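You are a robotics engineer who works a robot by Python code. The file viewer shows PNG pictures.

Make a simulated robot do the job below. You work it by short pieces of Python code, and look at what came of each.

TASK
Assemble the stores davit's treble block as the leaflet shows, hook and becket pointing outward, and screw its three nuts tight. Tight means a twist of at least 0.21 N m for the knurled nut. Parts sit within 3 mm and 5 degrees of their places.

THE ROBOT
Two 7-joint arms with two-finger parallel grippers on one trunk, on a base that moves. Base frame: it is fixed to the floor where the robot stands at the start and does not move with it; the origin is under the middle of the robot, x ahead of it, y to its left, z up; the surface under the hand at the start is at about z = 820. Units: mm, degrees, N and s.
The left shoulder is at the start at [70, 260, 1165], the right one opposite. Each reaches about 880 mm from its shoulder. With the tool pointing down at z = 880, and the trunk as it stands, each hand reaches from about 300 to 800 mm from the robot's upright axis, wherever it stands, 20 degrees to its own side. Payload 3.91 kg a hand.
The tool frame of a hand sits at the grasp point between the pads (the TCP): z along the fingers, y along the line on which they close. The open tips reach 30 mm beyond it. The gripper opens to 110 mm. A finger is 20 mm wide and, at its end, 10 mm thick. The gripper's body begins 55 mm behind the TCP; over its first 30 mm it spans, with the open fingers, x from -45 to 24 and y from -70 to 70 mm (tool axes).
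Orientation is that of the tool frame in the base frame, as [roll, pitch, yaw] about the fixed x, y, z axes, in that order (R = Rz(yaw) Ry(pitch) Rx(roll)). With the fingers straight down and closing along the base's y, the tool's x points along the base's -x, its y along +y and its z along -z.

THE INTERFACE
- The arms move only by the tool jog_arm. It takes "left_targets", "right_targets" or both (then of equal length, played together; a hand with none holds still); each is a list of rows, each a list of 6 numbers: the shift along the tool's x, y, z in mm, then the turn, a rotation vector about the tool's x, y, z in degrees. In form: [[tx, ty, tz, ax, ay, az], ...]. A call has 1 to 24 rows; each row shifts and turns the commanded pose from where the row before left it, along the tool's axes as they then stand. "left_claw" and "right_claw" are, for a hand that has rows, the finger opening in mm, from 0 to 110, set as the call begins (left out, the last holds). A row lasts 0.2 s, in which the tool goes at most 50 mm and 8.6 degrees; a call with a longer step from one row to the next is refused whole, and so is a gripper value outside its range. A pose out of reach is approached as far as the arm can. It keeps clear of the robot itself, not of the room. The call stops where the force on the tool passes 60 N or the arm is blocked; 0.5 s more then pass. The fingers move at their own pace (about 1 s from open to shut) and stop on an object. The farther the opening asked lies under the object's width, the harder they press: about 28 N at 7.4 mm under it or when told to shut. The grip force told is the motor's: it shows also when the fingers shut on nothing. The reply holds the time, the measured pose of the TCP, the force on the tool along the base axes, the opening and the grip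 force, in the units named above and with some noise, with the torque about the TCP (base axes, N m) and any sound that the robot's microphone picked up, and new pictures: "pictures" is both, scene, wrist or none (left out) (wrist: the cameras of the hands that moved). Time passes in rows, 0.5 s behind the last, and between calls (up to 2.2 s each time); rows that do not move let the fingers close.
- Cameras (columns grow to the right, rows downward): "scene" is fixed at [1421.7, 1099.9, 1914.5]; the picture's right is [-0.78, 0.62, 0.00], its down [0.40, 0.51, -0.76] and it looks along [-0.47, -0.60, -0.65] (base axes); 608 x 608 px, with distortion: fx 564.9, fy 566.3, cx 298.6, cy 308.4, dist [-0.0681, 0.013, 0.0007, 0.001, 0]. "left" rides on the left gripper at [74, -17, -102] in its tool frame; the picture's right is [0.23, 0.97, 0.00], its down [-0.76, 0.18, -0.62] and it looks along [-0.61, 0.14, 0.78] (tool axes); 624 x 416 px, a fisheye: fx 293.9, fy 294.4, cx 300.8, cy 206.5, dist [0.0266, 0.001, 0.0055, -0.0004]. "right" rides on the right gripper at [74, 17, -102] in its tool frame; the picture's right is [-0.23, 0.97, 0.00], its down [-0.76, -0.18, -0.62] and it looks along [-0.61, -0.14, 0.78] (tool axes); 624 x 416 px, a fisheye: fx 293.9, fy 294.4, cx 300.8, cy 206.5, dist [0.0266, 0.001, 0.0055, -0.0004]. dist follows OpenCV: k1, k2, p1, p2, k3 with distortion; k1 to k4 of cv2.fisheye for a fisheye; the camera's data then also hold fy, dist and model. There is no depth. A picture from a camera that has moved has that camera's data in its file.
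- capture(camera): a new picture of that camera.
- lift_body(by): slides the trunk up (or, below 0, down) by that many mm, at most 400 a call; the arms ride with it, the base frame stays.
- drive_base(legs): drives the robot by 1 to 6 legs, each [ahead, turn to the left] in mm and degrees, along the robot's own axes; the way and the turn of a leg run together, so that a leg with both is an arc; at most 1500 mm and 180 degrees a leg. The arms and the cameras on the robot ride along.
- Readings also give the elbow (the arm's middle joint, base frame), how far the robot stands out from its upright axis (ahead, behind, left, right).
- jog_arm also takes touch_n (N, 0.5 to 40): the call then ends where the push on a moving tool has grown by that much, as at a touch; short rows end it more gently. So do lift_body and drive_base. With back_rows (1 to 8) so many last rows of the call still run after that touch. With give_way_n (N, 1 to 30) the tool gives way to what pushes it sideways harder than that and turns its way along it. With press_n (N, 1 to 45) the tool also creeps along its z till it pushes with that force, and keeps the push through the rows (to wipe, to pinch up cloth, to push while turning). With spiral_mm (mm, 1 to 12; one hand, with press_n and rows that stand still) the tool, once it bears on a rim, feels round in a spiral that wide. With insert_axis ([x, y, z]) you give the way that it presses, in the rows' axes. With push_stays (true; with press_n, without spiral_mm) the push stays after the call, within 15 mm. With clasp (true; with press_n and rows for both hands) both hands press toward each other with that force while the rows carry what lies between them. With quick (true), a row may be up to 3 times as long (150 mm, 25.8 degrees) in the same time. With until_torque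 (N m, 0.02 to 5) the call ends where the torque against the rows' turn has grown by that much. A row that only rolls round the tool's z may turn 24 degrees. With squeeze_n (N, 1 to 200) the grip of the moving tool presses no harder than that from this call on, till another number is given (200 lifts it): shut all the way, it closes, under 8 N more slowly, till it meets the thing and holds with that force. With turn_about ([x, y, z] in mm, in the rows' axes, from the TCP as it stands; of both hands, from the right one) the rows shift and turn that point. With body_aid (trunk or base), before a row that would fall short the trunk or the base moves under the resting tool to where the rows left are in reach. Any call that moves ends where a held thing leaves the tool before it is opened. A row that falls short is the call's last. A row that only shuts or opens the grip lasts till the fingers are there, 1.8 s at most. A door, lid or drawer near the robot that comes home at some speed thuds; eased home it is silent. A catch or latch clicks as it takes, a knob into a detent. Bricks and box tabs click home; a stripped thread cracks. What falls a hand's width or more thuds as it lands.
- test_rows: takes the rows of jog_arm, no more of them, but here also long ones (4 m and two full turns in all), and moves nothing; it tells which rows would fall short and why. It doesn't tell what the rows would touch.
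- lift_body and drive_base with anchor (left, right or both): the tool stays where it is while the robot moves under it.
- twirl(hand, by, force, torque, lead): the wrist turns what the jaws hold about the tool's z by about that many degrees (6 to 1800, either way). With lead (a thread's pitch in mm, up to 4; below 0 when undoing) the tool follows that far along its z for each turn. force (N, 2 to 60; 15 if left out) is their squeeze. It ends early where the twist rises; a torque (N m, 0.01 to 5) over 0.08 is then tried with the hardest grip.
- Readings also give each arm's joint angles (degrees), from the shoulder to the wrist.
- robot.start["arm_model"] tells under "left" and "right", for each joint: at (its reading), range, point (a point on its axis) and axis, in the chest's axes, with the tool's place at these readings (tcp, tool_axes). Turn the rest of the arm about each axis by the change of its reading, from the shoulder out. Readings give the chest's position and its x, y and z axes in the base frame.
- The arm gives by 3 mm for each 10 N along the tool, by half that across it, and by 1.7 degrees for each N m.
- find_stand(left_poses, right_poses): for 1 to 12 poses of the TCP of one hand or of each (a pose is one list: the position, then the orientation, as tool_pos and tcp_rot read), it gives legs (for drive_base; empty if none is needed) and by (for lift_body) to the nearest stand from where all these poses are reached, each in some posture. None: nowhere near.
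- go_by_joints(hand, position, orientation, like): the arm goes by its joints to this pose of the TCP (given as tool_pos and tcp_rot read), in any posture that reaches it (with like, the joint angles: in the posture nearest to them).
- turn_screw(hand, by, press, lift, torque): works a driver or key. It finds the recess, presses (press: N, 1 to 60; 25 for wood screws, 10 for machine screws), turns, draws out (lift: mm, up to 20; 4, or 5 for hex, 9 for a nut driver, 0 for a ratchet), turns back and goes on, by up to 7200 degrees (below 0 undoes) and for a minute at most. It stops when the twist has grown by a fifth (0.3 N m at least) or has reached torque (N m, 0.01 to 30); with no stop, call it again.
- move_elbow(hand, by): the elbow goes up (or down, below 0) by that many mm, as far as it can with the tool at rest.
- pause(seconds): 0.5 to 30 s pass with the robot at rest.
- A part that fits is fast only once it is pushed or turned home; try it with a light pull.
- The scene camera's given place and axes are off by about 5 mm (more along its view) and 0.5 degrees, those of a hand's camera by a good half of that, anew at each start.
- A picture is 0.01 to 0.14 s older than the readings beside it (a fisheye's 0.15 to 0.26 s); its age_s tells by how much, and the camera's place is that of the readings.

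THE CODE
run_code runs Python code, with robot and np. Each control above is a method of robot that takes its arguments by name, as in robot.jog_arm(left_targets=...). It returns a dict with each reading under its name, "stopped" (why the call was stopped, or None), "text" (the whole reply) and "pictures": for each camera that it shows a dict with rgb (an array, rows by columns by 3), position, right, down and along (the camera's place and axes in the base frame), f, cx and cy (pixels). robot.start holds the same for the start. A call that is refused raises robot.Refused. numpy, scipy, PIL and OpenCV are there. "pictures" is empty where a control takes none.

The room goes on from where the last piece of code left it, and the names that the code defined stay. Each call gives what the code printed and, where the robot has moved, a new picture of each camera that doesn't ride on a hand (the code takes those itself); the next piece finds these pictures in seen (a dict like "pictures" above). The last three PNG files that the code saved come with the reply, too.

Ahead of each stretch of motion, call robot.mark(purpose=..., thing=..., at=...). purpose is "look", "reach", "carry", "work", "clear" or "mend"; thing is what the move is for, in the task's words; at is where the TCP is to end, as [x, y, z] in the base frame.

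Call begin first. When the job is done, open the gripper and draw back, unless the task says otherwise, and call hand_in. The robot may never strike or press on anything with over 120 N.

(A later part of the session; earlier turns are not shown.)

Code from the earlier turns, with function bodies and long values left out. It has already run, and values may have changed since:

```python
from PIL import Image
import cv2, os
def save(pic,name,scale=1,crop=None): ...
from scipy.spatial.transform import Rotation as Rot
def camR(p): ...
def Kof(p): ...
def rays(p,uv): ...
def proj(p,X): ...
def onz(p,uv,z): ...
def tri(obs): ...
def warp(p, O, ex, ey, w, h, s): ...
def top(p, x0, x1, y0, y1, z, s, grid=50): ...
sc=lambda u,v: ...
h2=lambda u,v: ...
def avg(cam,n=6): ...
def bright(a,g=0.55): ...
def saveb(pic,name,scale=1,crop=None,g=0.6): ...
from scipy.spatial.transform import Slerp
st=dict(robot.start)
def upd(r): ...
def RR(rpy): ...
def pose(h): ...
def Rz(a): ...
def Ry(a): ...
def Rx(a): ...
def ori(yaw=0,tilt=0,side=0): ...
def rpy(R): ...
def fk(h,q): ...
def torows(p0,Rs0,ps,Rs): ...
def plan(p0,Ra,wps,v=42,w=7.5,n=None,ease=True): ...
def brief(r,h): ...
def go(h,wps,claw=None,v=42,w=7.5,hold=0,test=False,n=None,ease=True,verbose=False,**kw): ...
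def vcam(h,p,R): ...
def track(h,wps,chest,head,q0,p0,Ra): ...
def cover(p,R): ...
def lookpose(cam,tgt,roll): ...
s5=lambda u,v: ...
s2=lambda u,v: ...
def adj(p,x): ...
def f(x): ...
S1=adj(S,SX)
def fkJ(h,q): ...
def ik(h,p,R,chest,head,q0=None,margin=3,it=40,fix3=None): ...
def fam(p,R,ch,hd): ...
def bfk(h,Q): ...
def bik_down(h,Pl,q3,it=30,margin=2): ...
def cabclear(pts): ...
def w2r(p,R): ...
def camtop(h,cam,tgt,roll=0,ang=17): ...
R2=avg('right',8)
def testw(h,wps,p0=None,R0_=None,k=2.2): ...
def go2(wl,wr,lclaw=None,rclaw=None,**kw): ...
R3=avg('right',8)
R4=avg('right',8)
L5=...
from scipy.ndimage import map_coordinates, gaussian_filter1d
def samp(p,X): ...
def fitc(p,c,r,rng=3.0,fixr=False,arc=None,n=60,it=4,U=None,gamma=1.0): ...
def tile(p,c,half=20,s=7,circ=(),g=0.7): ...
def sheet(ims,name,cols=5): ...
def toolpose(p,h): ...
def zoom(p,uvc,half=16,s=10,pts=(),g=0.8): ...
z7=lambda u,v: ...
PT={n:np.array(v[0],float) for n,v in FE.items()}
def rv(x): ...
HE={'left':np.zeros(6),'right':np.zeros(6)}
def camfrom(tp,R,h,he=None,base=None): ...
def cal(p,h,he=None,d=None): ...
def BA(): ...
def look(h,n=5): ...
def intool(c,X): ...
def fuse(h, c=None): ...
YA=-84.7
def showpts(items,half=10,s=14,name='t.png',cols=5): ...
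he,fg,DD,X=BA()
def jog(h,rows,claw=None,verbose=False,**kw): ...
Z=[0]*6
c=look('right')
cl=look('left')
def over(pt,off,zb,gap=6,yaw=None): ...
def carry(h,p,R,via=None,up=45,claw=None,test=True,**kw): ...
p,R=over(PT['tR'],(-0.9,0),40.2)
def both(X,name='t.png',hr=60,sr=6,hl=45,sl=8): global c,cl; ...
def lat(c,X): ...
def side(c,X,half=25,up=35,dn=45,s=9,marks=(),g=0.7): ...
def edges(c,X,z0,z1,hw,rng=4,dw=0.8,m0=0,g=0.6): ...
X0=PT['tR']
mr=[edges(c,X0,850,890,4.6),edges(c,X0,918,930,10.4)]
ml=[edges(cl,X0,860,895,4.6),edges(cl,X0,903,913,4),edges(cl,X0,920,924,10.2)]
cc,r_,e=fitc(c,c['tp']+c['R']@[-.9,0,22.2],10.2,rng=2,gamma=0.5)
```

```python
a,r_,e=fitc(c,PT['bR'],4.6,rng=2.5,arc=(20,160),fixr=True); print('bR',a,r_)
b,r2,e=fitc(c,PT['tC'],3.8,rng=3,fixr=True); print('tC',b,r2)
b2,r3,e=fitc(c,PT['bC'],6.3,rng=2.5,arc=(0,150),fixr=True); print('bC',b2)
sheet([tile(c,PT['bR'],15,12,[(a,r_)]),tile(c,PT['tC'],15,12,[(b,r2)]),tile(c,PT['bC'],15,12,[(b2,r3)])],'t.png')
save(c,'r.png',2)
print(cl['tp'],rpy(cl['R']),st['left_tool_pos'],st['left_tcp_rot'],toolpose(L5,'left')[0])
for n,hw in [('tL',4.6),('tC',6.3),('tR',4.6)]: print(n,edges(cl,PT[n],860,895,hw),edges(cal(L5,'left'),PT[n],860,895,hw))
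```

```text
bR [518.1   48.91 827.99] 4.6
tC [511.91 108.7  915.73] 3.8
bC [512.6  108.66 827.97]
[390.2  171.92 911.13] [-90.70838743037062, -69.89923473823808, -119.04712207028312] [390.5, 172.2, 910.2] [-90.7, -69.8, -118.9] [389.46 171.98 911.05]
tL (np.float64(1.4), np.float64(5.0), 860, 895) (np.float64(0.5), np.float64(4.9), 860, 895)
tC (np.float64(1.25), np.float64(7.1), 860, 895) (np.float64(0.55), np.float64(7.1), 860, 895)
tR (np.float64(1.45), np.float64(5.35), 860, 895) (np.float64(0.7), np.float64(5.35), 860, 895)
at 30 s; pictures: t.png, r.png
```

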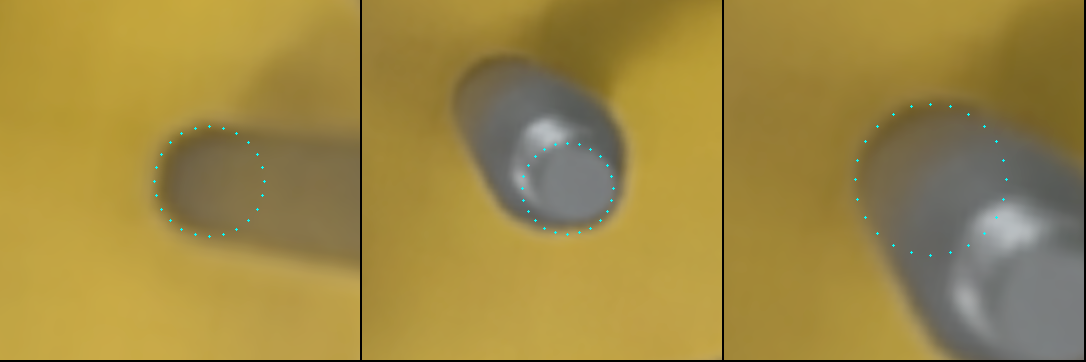

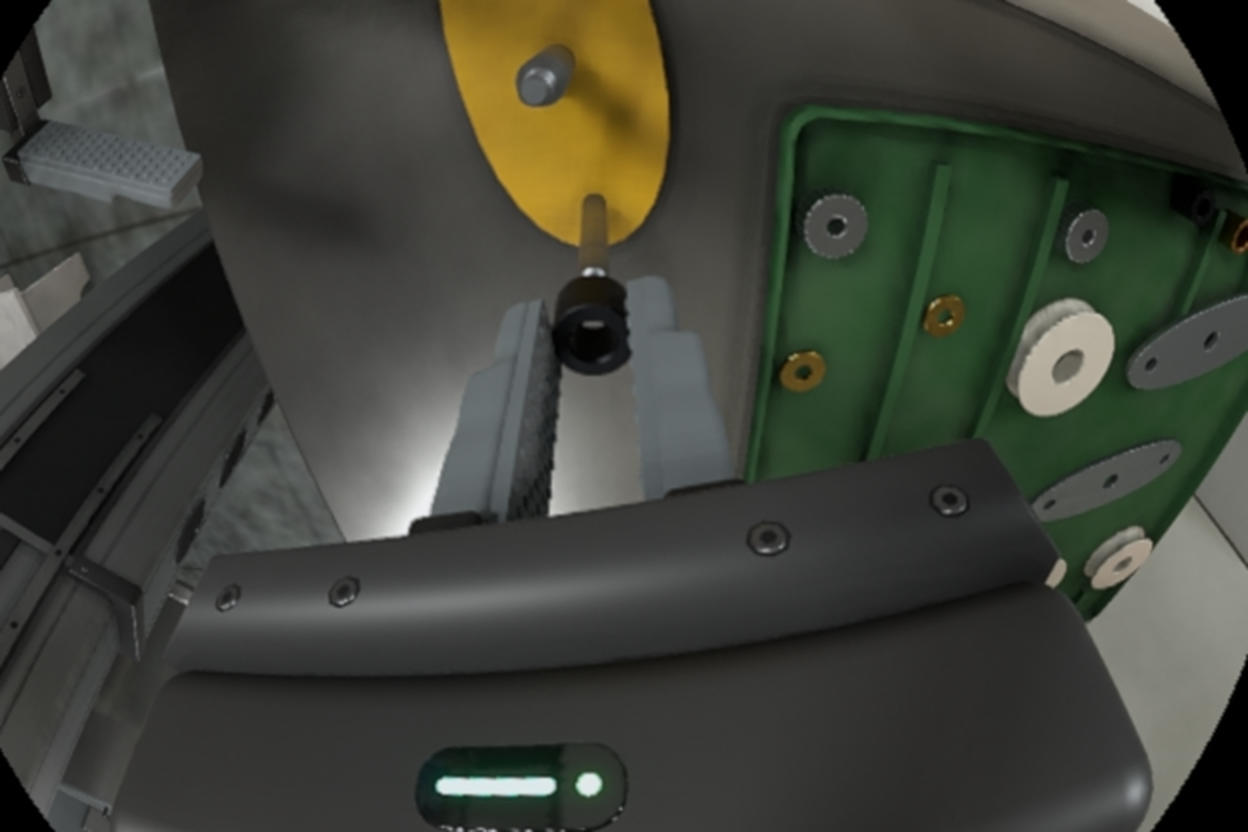

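```python
def down(h,dxy,dz,touch=4,first=0,step=5,**kw):
    # world shift dxy (spread over the first row), then straight down by dz
    p,R=pose(h); rows=[]
    if np.linalg.norm(dxy)>0.05 or first: rows.append(R.T@np.array([dxy[0],dxy[1],-first]))
    n=int(np.ceil((dz-first)/step)); 
    if n>22: n=22
    rows+=[R.T@np.array([0,0,-(dz-first)/n])]*n
    return jog(h,rows,touch_n=touch,**kw)
fuse('right',c)
r=down('right',(0,-0.5),94,touch=4,verbose=True)
c=look('right'); cl=look('left')
sheet([zoom(c,proj(c,PT['bR']+[0,0,10])[0],60,6),zoom(cl,proj(cl,PT['bR']+[0,0,40])[0],72,5)],'t.png')
```

```text
right t 34.8 pos [516.9, 51.2, 867.1] rot [179.7, 0.1, 95.1] F [1.7, 0.2, 0.3] M [-0.04, -0.01, -0.01] w 19.8 g 16.5 q [62.9, 34.4, -119.6, 119.1, -58.7, -40.8, -58.5] STOP: None
time_s: 34.8
left_tool_pos: [390.1, 172.7, 910.2]
left_tcp_rot: [-90.6, -69.8, -118.9]
left_wrist_force: [0.3, -0.3, 0.7]
left_moment: [0.02, -0.02, -0.02]
left_gripper_width: 110.0
left_finger_force: 0.0
left_joint angles: [27.9, 22.8, -108.1, 88.9, 30.0, 17.1, -167.8]
left_elbow: [22.2, 426.3, 1069.4]
right_tool_pos: [516.9, 51.2, 867.1]
right_tcp_rot: [179.7, 0.1, 95.1]
right_wrist_force: [1.7, 0.2, 0.3]
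right_moment: [-0.04, -0.01, -0.01]
right_gripper_width: 19.8
right_finger_force: 16.5
right_joint angles: [62.9, 34.4, -119.6, 119.1, -58.7, -40.8, -58.5]
right_elbow: [719.1, -44.1, 1227.5]
right joints allow a turn about the tool's z of: [230.0, -120.0]
trunk travel left (down, up): [-899.0, 41.0]
robot x, y, heading: [143.5, 0.1, 47.4]
stands out: [430.0, 284.0, 456.0, 529.0]
chest position: [146.8, 0.4, 1393.1]
chest axes: [[0.6762, 0.7367, -0.0002], [-0.7367, 0.6762, 0.0002], [0.0003, 0.0, 1.0]]
at 35 s; pictures: scene, t.png
```

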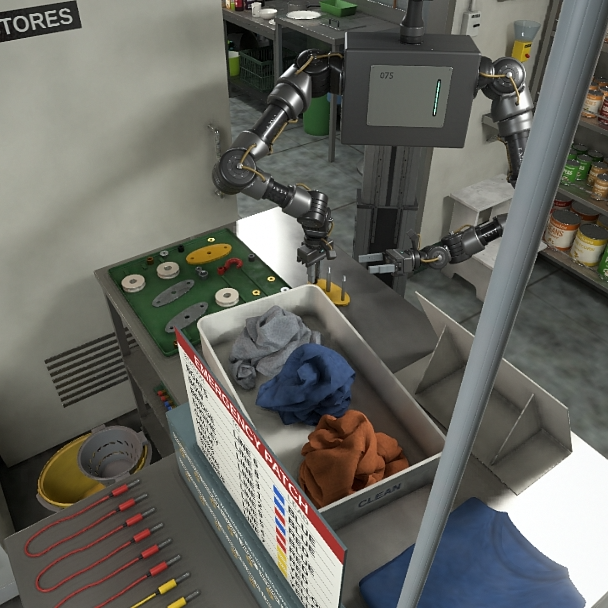

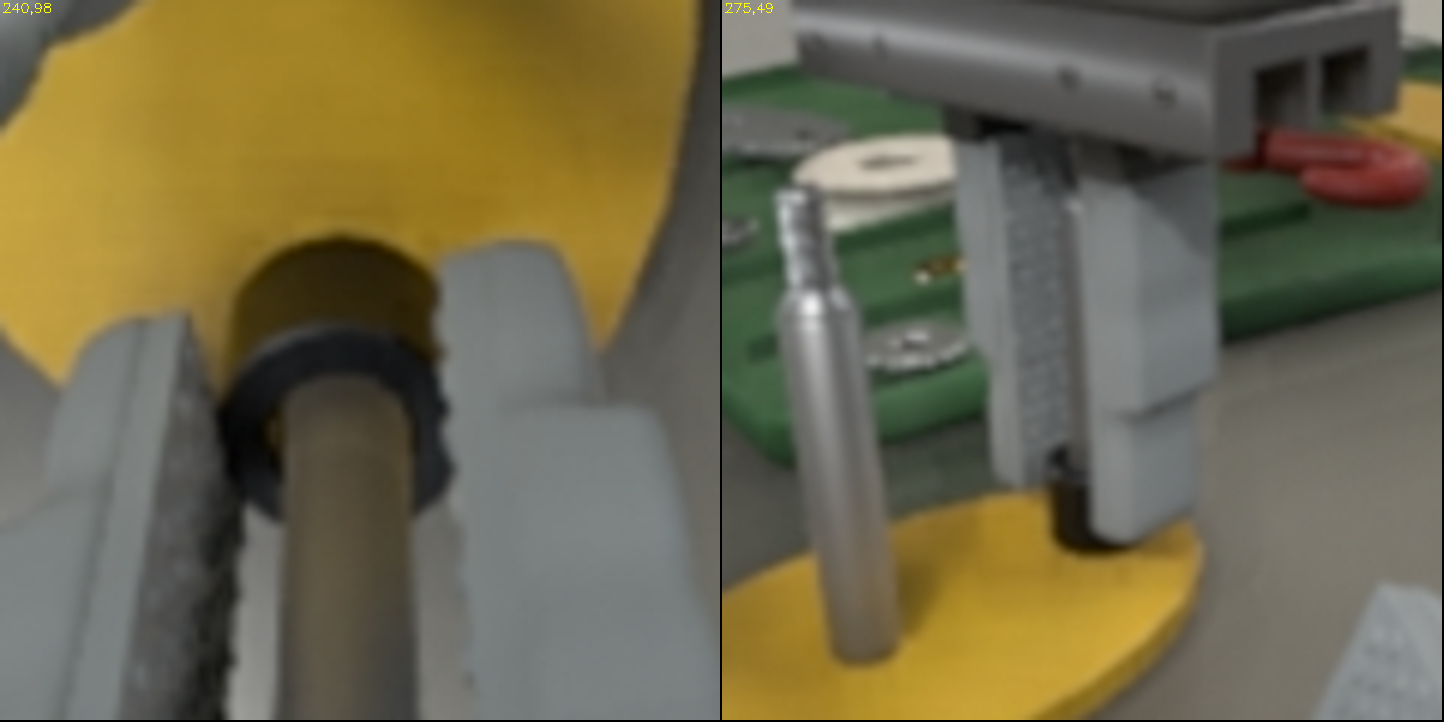

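```python
def elbow_at(p,R,q3=None):
    q0=np.array(st['right_joint angles']); q,e,pts=ik('right',p,R,np.array(st['chest position']),st['robot x, y, heading'][2],q0,margin=1,fix3=q0[2] if q3 is None else q3,it=80)
    return q.round(),round(e,1),pts[3].round(),round(float(cabclear(pts[3])))
def leave(p,R,claw,ztop=957,via=(),n_open=1,claw2=None,thing='',nxt='',force=False,**kw):
    h='right'; p0,Ra=pose(h); a=np.array([p0[0],p0[1],ztop]); wps=[(a-[0,0,12],Ra),(a,Ra)] if ztop-p0[2]>25 else [(a,Ra)]
    via=[np.array(v,float) for v in via]
    if via:
        d=np.r_[0,np.cumsum(np.linalg.norm(np.diff([a]+via+[np.array(p,float)],axis=0),axis=1))]
        wps+=list(zip(via,Slerp([0,d[-1]],Rot.from_matrix([Ra,R]))(d[1:-1]).as_matrix()))
    wps.append((p,R)); t=testw(h,wps); eb=elbow_at(p,R); print(t,eb)
    if ('every row' not in t or eb[3]<95) and not force: return None
    up=plan(p0,Ra,wps[:2] if ztop-p0[2]>25 else wps[:1],v=35)
    rest=plan(a,Ra,wps[2:] if ztop-p0[2]>25 else wps[1:])
    rows=[Z]*n_open+up+rest+[Z]
    robot.mark(purpose='clear',thing=thing,at=a.tolist())
    if claw2 is None and len(rows)<=24:
        k=n_open+len(up)
    r=upd(robot.jog_arm(right_targets=[Z]*n_open+up,right_claw=claw))
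    if r['stopped']: brief(r,h); return r
    robot.mark(purpose='reach',thing=nxt,at=list(map(float,p)))
    rows=rest+[Z]
    for i in range(0,len(rows),24):
        r=upd(robot.jog_arm(right_targets=rows[i:i+24],right_claw=claw if claw2 is None else claw2,**kw))
        if r['stopped']: break
    brief(r,h); print('elbow',r['right_elbow'],'chest',r['chest position']); return r
fuse('right',c)
r=leave([599.5,-168.5,887],ori(YA),36,via=[[590,-40,945]],thing='spacer on the right stud',nxt='second spacer')
def seek(X,rr,z=None,rng=3,half=25,gamma=0.5,**kw):
    cc,r_,e=fitc(c,X,rr,rng=rng,gamma=gamma,**kw); print('found',cc,'r',round(r_,2),'e',round(e,2),'tool',intool(c,cc)); return cc,r_
if r:
    c=look('right'); cl=look('left'); print(c['tp'])
    cc,r_=seek([599.5,-169,841],5.2)
    sheet([tile(c,cc,30,10,[(cc,r_)],0.5),zoom(cl,proj(cl,PT['bC']+[0,0,30])[0],100,3)],'t.png')
```

```text
every row is in reach (array([  52.,   79., -120.,  123.,  -29.,  -37., -113.]), np.float64(0.0), array([ 702., -320., 1319.]), 197)
right t 38.8 pos [602.9, -170.1, 889.1] rot [-179.9, 0.0, 95.7] F [0.0, 0.2, -0.3] M [0.0, 0.03, 0.0] w 36.1 g 0.1 q [54.8, 79.6, -121.3, 123.8, -30.1, -36.2, -113.4] STOP: None
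elbow [700.7, -324.2, 1319.4] chest [145.2, -0.7, 1388.7]
[ 602.8  -169.74  888.46]
found [ 598.82 -170.24  841.  ] r 5.2 e 0.13 tool [-0.11 -3.9  47.47]
at 39 s; pictures: scene, t.png
```

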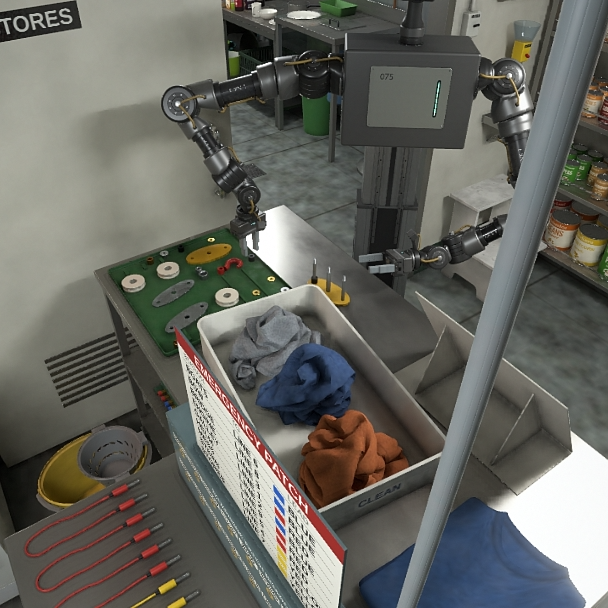

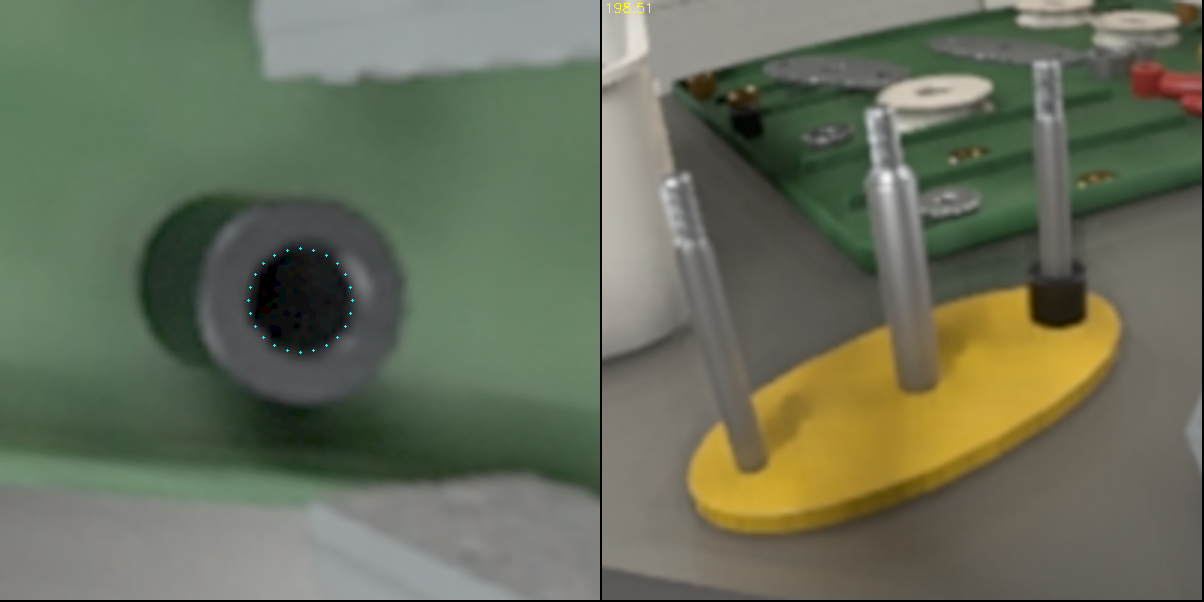

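```python
def grasp(t,ztop,sq=20,yaw=0,touch=4,xo=0):
    dz=t[2]-ztop
    rows=[[t[0]-xo,t[1]+0.3,min(8,dz/3),0,0,yaw]]+[[0,0,(dz-min(8,dz/3))/3]]*3
    r=jog('right',rows,touch_n=touch)
    if r['stopped']: print(r['text']); return None
    return jog('right',[Z],claw=0,squeeze_n=sq)
def inhand(rr,zt,x0=0,rng=2.5,**kw):
    cc,r_,e=fitc(c,c['tp']+c['R']@[x0,-.3,zt],rr,rng=rng,gamma=0.5,**kw); t=intool(c,cc); print('in hand',t,'r',round(r_,2),'e',round(e,2)); return cc,r_,t
for k in ['tL','tC','tR','bL','bC','bR']: PT[k]=PT[k]+[0,-1.2,0]
r=grasp(intool(c,cc),22.8)
if r:
    c=look('right'); cc,r_,t=inhand(5.3,22.8); im0=tile(c,cc,25,8,[(cc,r_)],0.5)
    fuse('right',c); p,R=over(PT['tL'],t,40.8,gap=7)
    robot.mark(purpose='carry',thing='spacer onto the left stud',at=[507,169,869])
    r=carry('right',p,R,via=[[595,-40,955],[550,90,966]]); print(p)
    c=look('right'); cl=look('left'); X0=PT['tL']
    mr=[edges(c,X0,850,890,4.6)]
    ml=[edges(cl,X0,860,895,4.8),edges(cl,X0,903,913,4),edges(cl,X0,922,925,9.8)]
    cc,r_,t=inhand(5.3,22.8); a,r2,e=fitc(c,PT['bL'],4.6,rng=2.5,arc=(20,160),fixr=True); print(cc,a,mr,ml,c['tp'])
    sheet([side(c,X0,up=50,dn=50,marks=mr),side(cl,X0,up=50,dn=50,marks=ml),im0],'t.png')
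```

```text
right t 40.6 pos [598.7, -168.4, 865.4] rot [-179.8, 0.0, 95.7] F [-0.2, -0.2, -0.1] M [-0.02, 0.03, 0.0] w 36.1 g 0.0 q [51.5, 76.4, -121.7, 120.5, -25.7, -36.5, -114.5] STOP: stopped in row 4 (right hand): the force on the tool changed by as much as was asked; the commanded pose now lies on the row's line, as far along as the tool got
time_s: 40.6
left_tool_pos: [390.5, 172.1, 910.2]
left_tcp_rot: [-90.7, -69.8, -119.0]
left_wrist_force: [0.2, 0.1, -0.2]
left_moment: [-0.01, 0.02, 0.01]
left_gripper_width: 110.0
left_finger_force: 0.0
left_joint angles: [28.1, 23.0, -108.1, 89.6, 29.9, 16.6, -167.9]
left_elbow: [21.6, 428.8, 1066.5]
right_tool_pos: [598.7, -168.4, 865.4]
right_tcp_rot: [-179.8, 0.0, 95.7]
right_wrist_force: [-0.2, -0.2, -0.1]
right_moment: [-0.02, 0.03, 0.0]
right_gripper_width: 36.1
right_finger_force: 0.0
right_joint angles: [51.5, 76.4, -121.7, 120.5, -25.7, -36.5, -114.5]
right_elbow: [704.6, -310.6, 1306.9]
right joints allow a turn about the tool's z of: [280.0, -60.0]
trunk travel left (down, up): [-899.0, 41.0]
robot x, y, heading: [143.5, 0.1, 47.5]
stands out: [362.0, 284.0, 457.0, 697.0]
chest position: [145.0, -1.1, 1388.6]
chest axes: [[0.6762, 0.7367, 0.0], [-0.7367, 0.6762, 0.0], [0.0, 0.0, 1.0]]
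stopped in row 4 (right hand): the force on the tool changed by as much as was asked; the commanded pose now lies on the row's line, as far along as the tool got
at 41 s; pictures: scene
```

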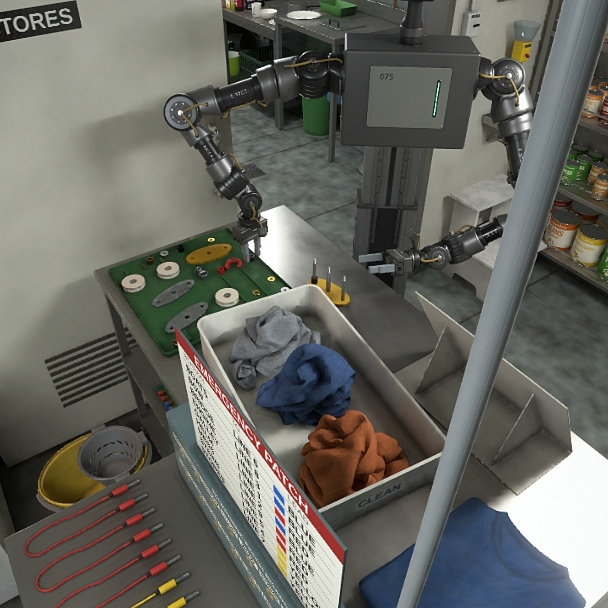

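```python
r=jog('right',[Z],claw=0,squeeze_n=22)
c=look('right'); print(c['tp']); zt=(c['tp'][2]+pose('right')[0][2])/2-841
cc,r_,t=inhand(5.3,zt); im0=tile(c,cc,25,8,[(cc,r_)],0.5)
if 18<r['right_gripper_width']<21 and abs(t[1])<1.5:
    fuse('right',c); p,R=over(PT['tL'],t,zt+18,gap=7)
    robot.mark(purpose='carry',thing='spacer onto the left stud',at=[507,169,869])
    r=carry('right',p,R,via=[[595,-40,955],[550,90,968]]); print(p)
    c=look('right'); cl=look('left'); X0=PT['tL']
    mr=[edges(c,X0,850,890,4.6)]
    ml=[edges(cl,X0,860,895,4.8),edges(cl,X0,903,913,4),edges(cl,X0,923,926,9.8)]
    cc,r_,t=inhand(5.3,zt); a,r2,e=fitc(c,PT['bL'],4.6,rng=2.5,arc=(20,160),fixr=True); print(cc,a,mr,ml,c['tp'])
    sheet([side(c,X0,up=50,dn=50,marks=mr),side(cl,X0,up=50,dn=50,marks=ml),im0],'t.png')
```

```text
right t 41.9 pos [598.7, -168.6, 865.4] rot [-179.6, 0.0, 95.6] F [-1.1, 0.5, 0.9] M [0.02, 0.05, 0.01] w 19.5 g 19.6 q [51.5, 76.4, -121.7, 120.5, -25.7, -36.3, -114.6] STOP: None
[ 598.46 -167.88  865.86]
in hand [-2.66 -0.19 24.63] r 5.28 e 0.2
right t 44.9 pos [506.6, 170.8, 964.8] rot [-179.9, -0.1, 95.5] F [0.1, -0.7, -0.3] M [0.02, 0.01, 0.02] w 19.5 g 19.9 q [79.0, 20.2, -113.1, 119.1, -71.0, -21.8, -40.7] STOP: None
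elbow [700.8, 71.2, 1310.5] chest [147.0, -1.8, 1389.4]
[507.   171.68 965.59]
in hand [-3.51 -1.08 24.63] r 5.04 e 0.24
[506.24 167.67 940.22] [508.2  170.17 827.99] [(np.float64(-1.1), np.float64(4.9), 850, 890)] [(np.float64(0.3), np.float64(5.0), 860, 895), (np.float64(1.3), np.float64(3.2), 903, 913), (np.float64(2.7), np.float64(10.6), 923, 926)] [507.   171.27 964.84]
at 45 s; pictures: scene, t.png
```

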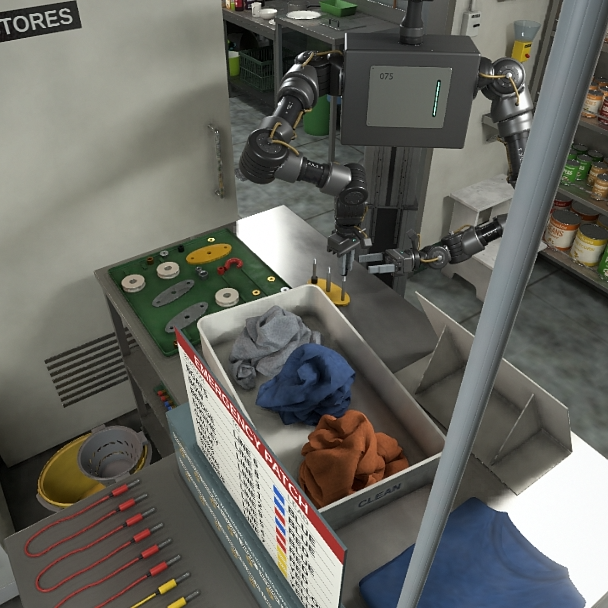

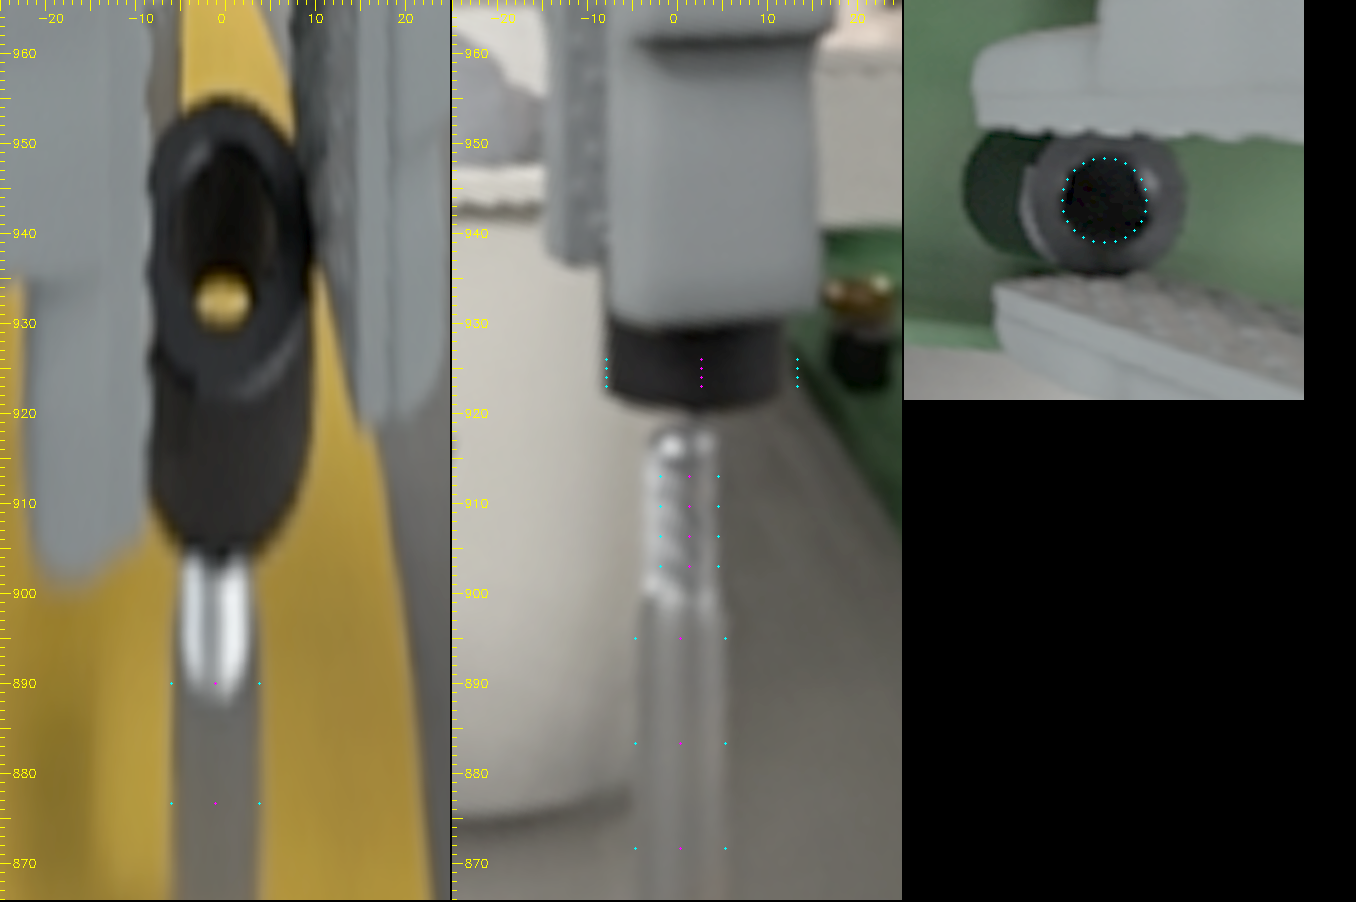

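```python
def solve2(X,d1,d2):
    A=np.array([lat(c,X)[0][:2],lat(cl,X)[0][:2]]); return np.linalg.solve(A,[d1,d2])
def after(X,name='t.png'):
    global c,cl
    c=look('right'); cl=look('left')
    sheet([zoom(c,proj(c,X)[0],72,5),zoom(cl,proj(cl,np.array(X)+[0,0,20])[0],72,5)],name)
print(solve2(X0,-1.2,-1.5))
fuse('right',c)
r=down('right',(1.45,1.3),96,touch=4,first=1.5)
after(PT['bL']+[0,0,10])
```

```text
[1.4  1.24]
right t 49.7 pos [507.8, 171.4, 870.5] rot [-179.9, 0.0, 95.6] F [0.2, 0.6, -0.5] M [0.02, 0.05, 0.01] w 19.5 g 19.7 q [68.0, 19.6, -116.0, 104.1, -61.7, -27.9, -55.8] STOP: stopped in row 20 (right hand): the force on the tool changed by as much as was asked; the commanded pose now lies on the row's line, as far along as the tool got
at 50 s; pictures: scene, t.png
```

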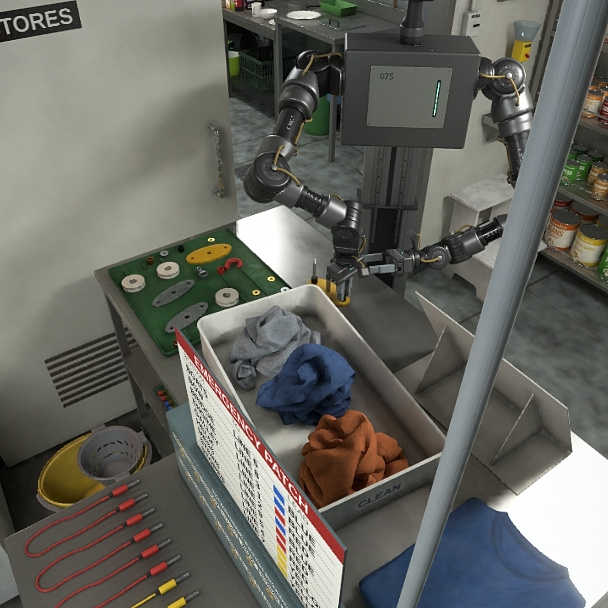

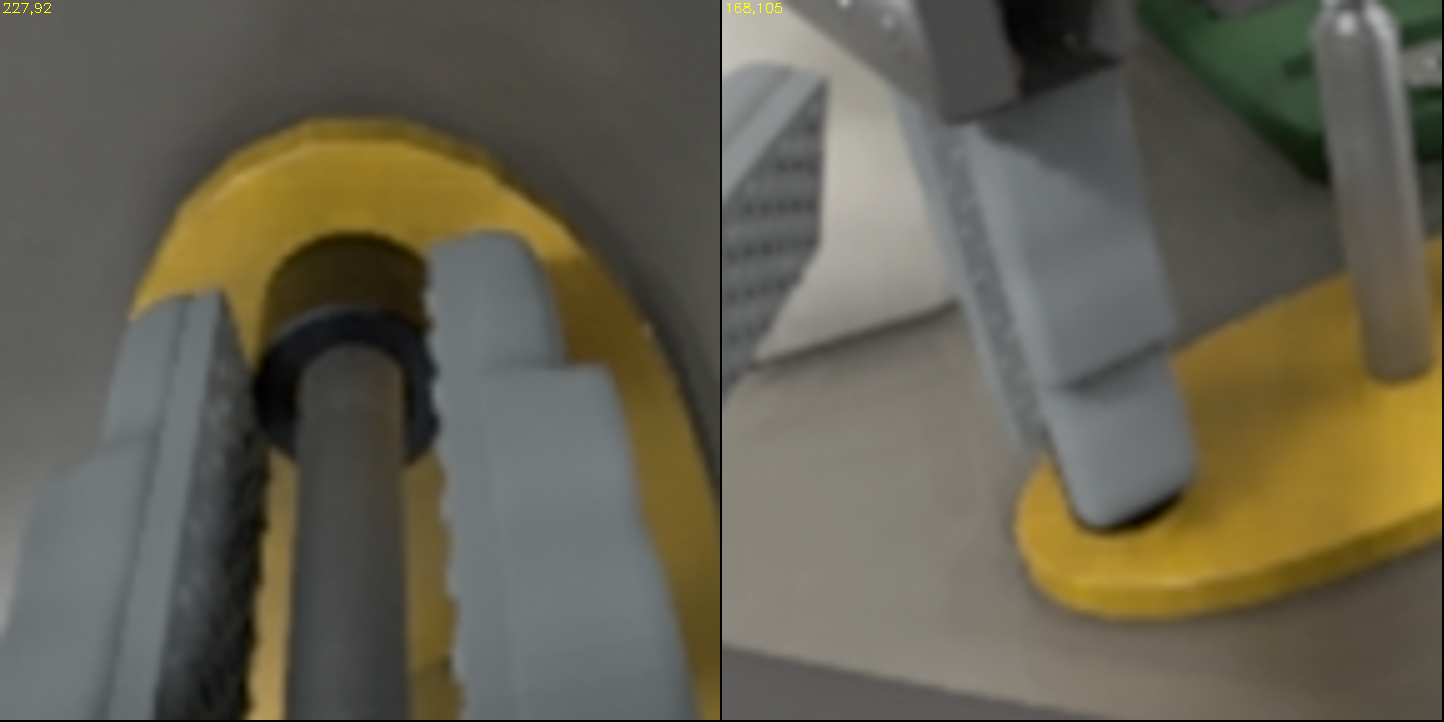

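```python
cR2=cal(R2,'right',d=DD['R2']); cR3=cal(R3,'right',d=DD['R3']); cR4=cal(R4,'right',d=DD['R4']); cS=adj(S1,DD['S']); cL5=cal(L5,'left',d=DD['L5'])
ims=[]
for n,X_ in [('B1',(862,-368,841)),('B3',(895,30,841)),('B2',(988,30,841)),('K3',(752,-362,841)),('K4',(840,43,841))]:
    a,r_,e=fitc(cR2,X_,6,rng=5,gamma=0.5); print(n,a,r_); ims.append(tile(cR2,X_,30,4,[(a,r_)],0.5)); PT[n]=a
print(onz(cR3,[h2(1135,171),h2(1053,210)],841))
sheet(ims,'t2.png')
print('basket',tri([(cR4,h2(742,312)),(cL5,h2(424,135)),(cS,s2(630,571))]),tri([(cL5,h2(412,100)),(cS,s2(397,645))]))
Image.fromarray(np.hstack([top(cS,550,1050,0,260,935,2),top(cR2,550,1050,0,260,935,2),top(cR4,550,1050,0,260,935,2)])).save('t.png')
save(cl,'l.png',2)
```

```text
B1 [ 863.31 -365.3   841.  ] 2.770112064515156
B3 [894.55  29.33 841.  ] 1.78740936263962
B2 [989.09  31.09 841.  ] 2.9331657329093908
K3 [ 753.44 -361.4   841.  ] 2.9508652658804464
K4 [839.49  44.76 841.  ] 9.303838945934018
[[ 862.9  -363.73  841.  ]
 [ 749.32 -360.7   841.  ]]
basket (array([614.36, 151.65, 932.02]), [9.03, 4.72, 11.97]) (array([940.46,  83.35, 922.56]), [0.08, 0.08])
at 50 s; pictures: t2.png, t.png, l.png
```

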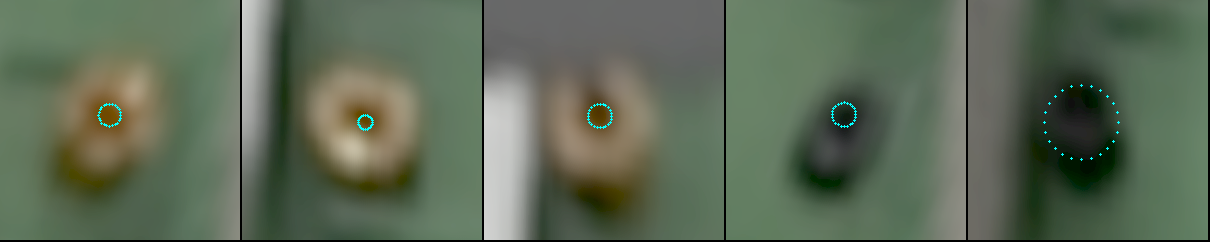

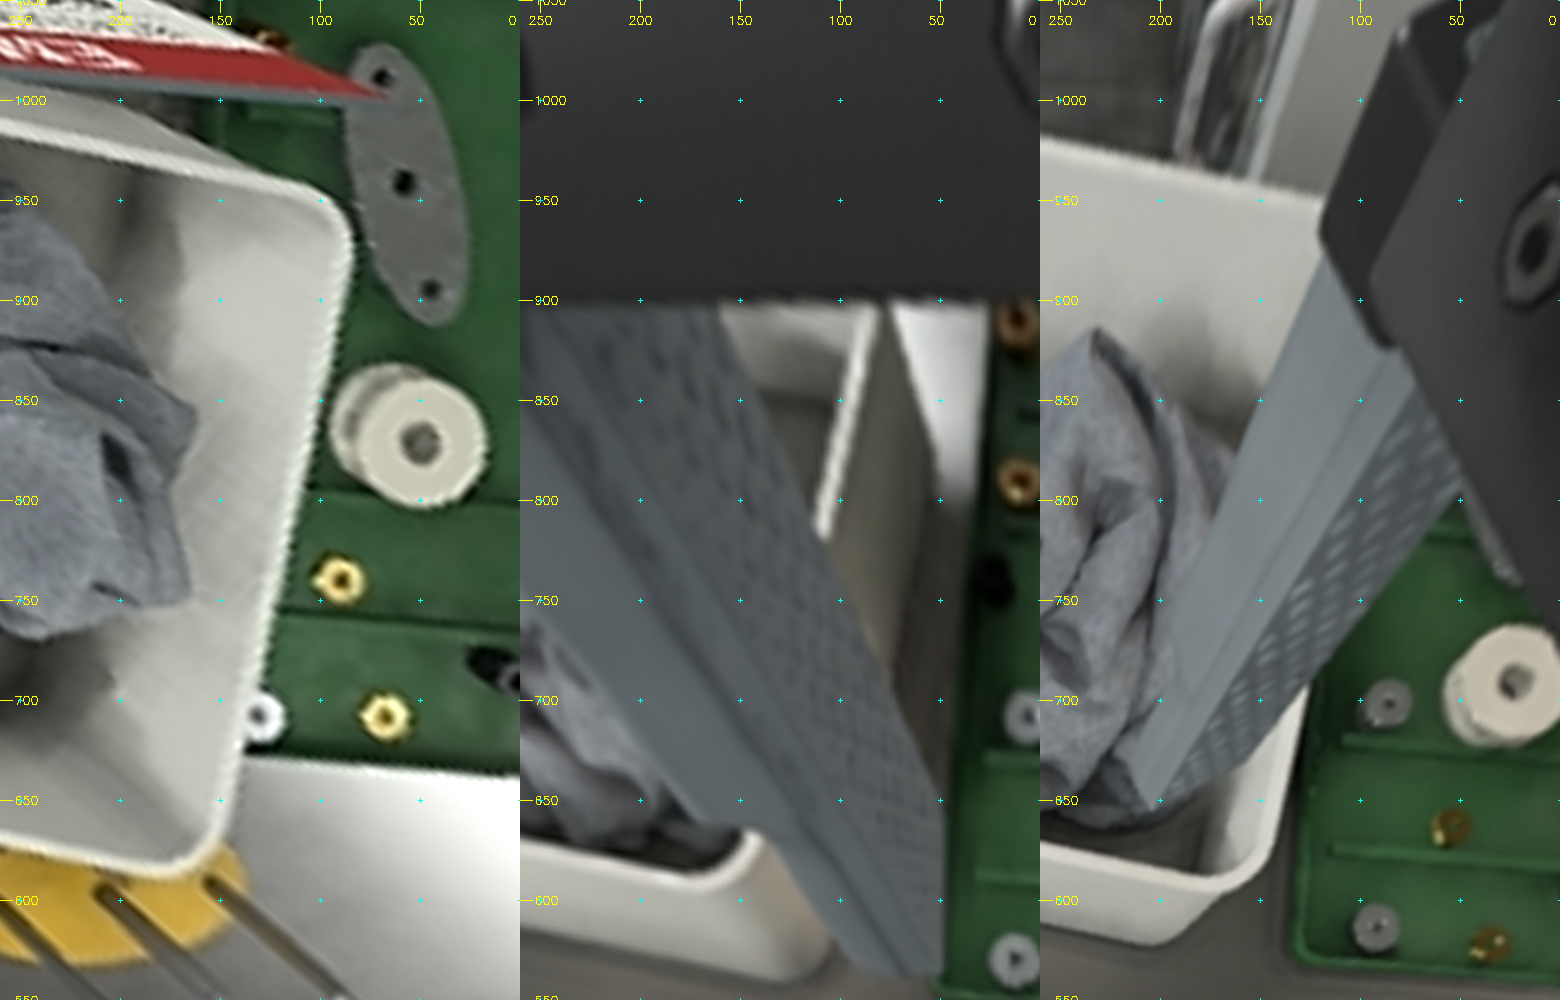

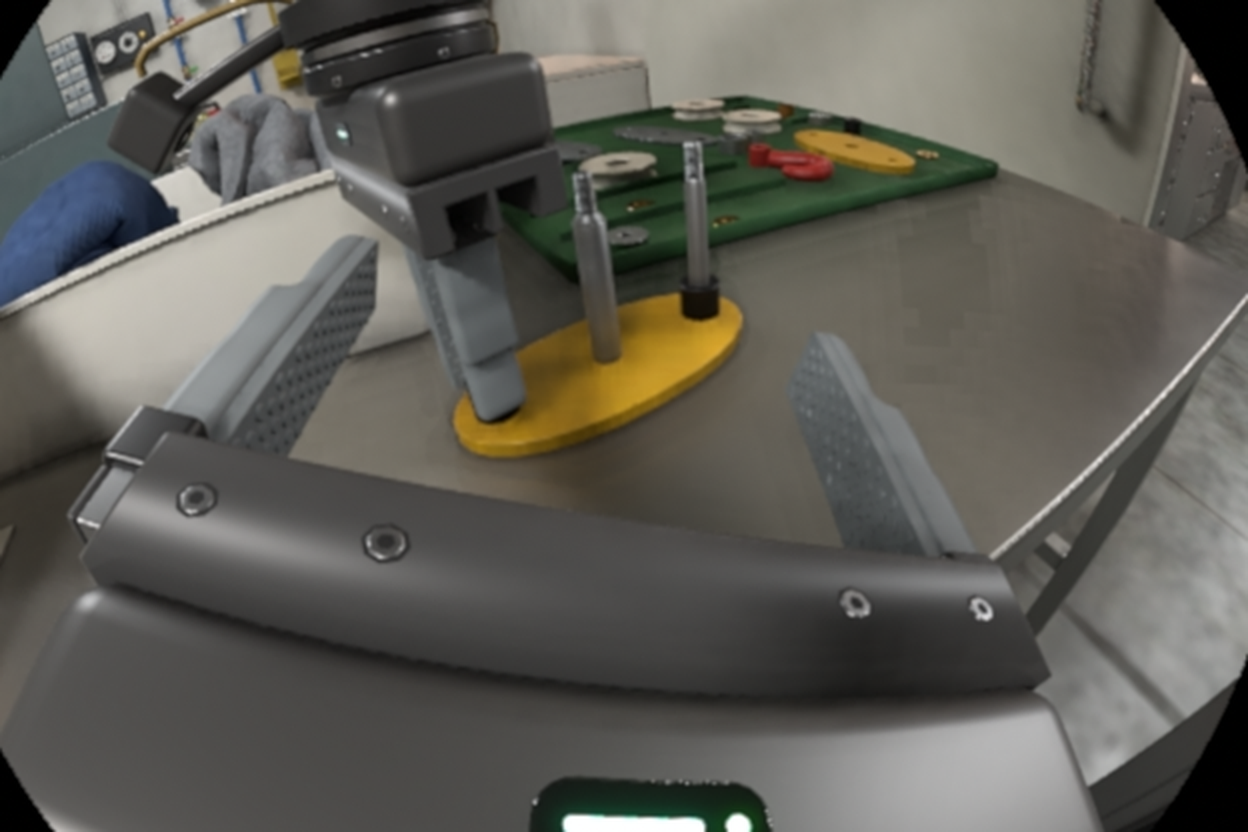

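```python
fuse('right',c)
r=leave([863,-364.5,887],ori(-100),38,via=[[585,30,957],[800,-280,935]],thing='spacer on the left stud',nxt='first bush')
if r:
    c=look('right'); cl=look('left'); print(c['tp'])
    cc,r_=seek([863,-365,841],7)
    sheet([tile(c,cc,30,10,[(cc,r_)],0.5),zoom(cl,proj(cl,PT['bC']+[0,0,30])[0],100,3)],'t.png'); save(c,'r.png',2)
```

```text
every row is in reach (array([  52.,   82., -116.,   61.,  -28.,   21., -129.]), np.float64(0.0), array([ 695., -335., 1329.]), 182)
right t 55.6 pos [861.3, -362.5, 890.2] rot [179.7, 0.0, 80.0] F [0.1, 0.0, -0.8] M [0.01, 0.02, 0.0] w 37.3 g 0.1 q [54.7, 82.2, -119.3, 61.7, -27.3, 20.8, -128.8] STOP: None
elbow [693.4, -334.6, 1334.2] chest [145.2, 0.0, 1391.9]
[ 861.55 -361.62  891.26]
found [ 864.58 -365.44  841.  ] r 7.04 e 0.16 tool [-3.29  3.48 50.27]
at 56 s; pictures: scene, t.png, r.png
```

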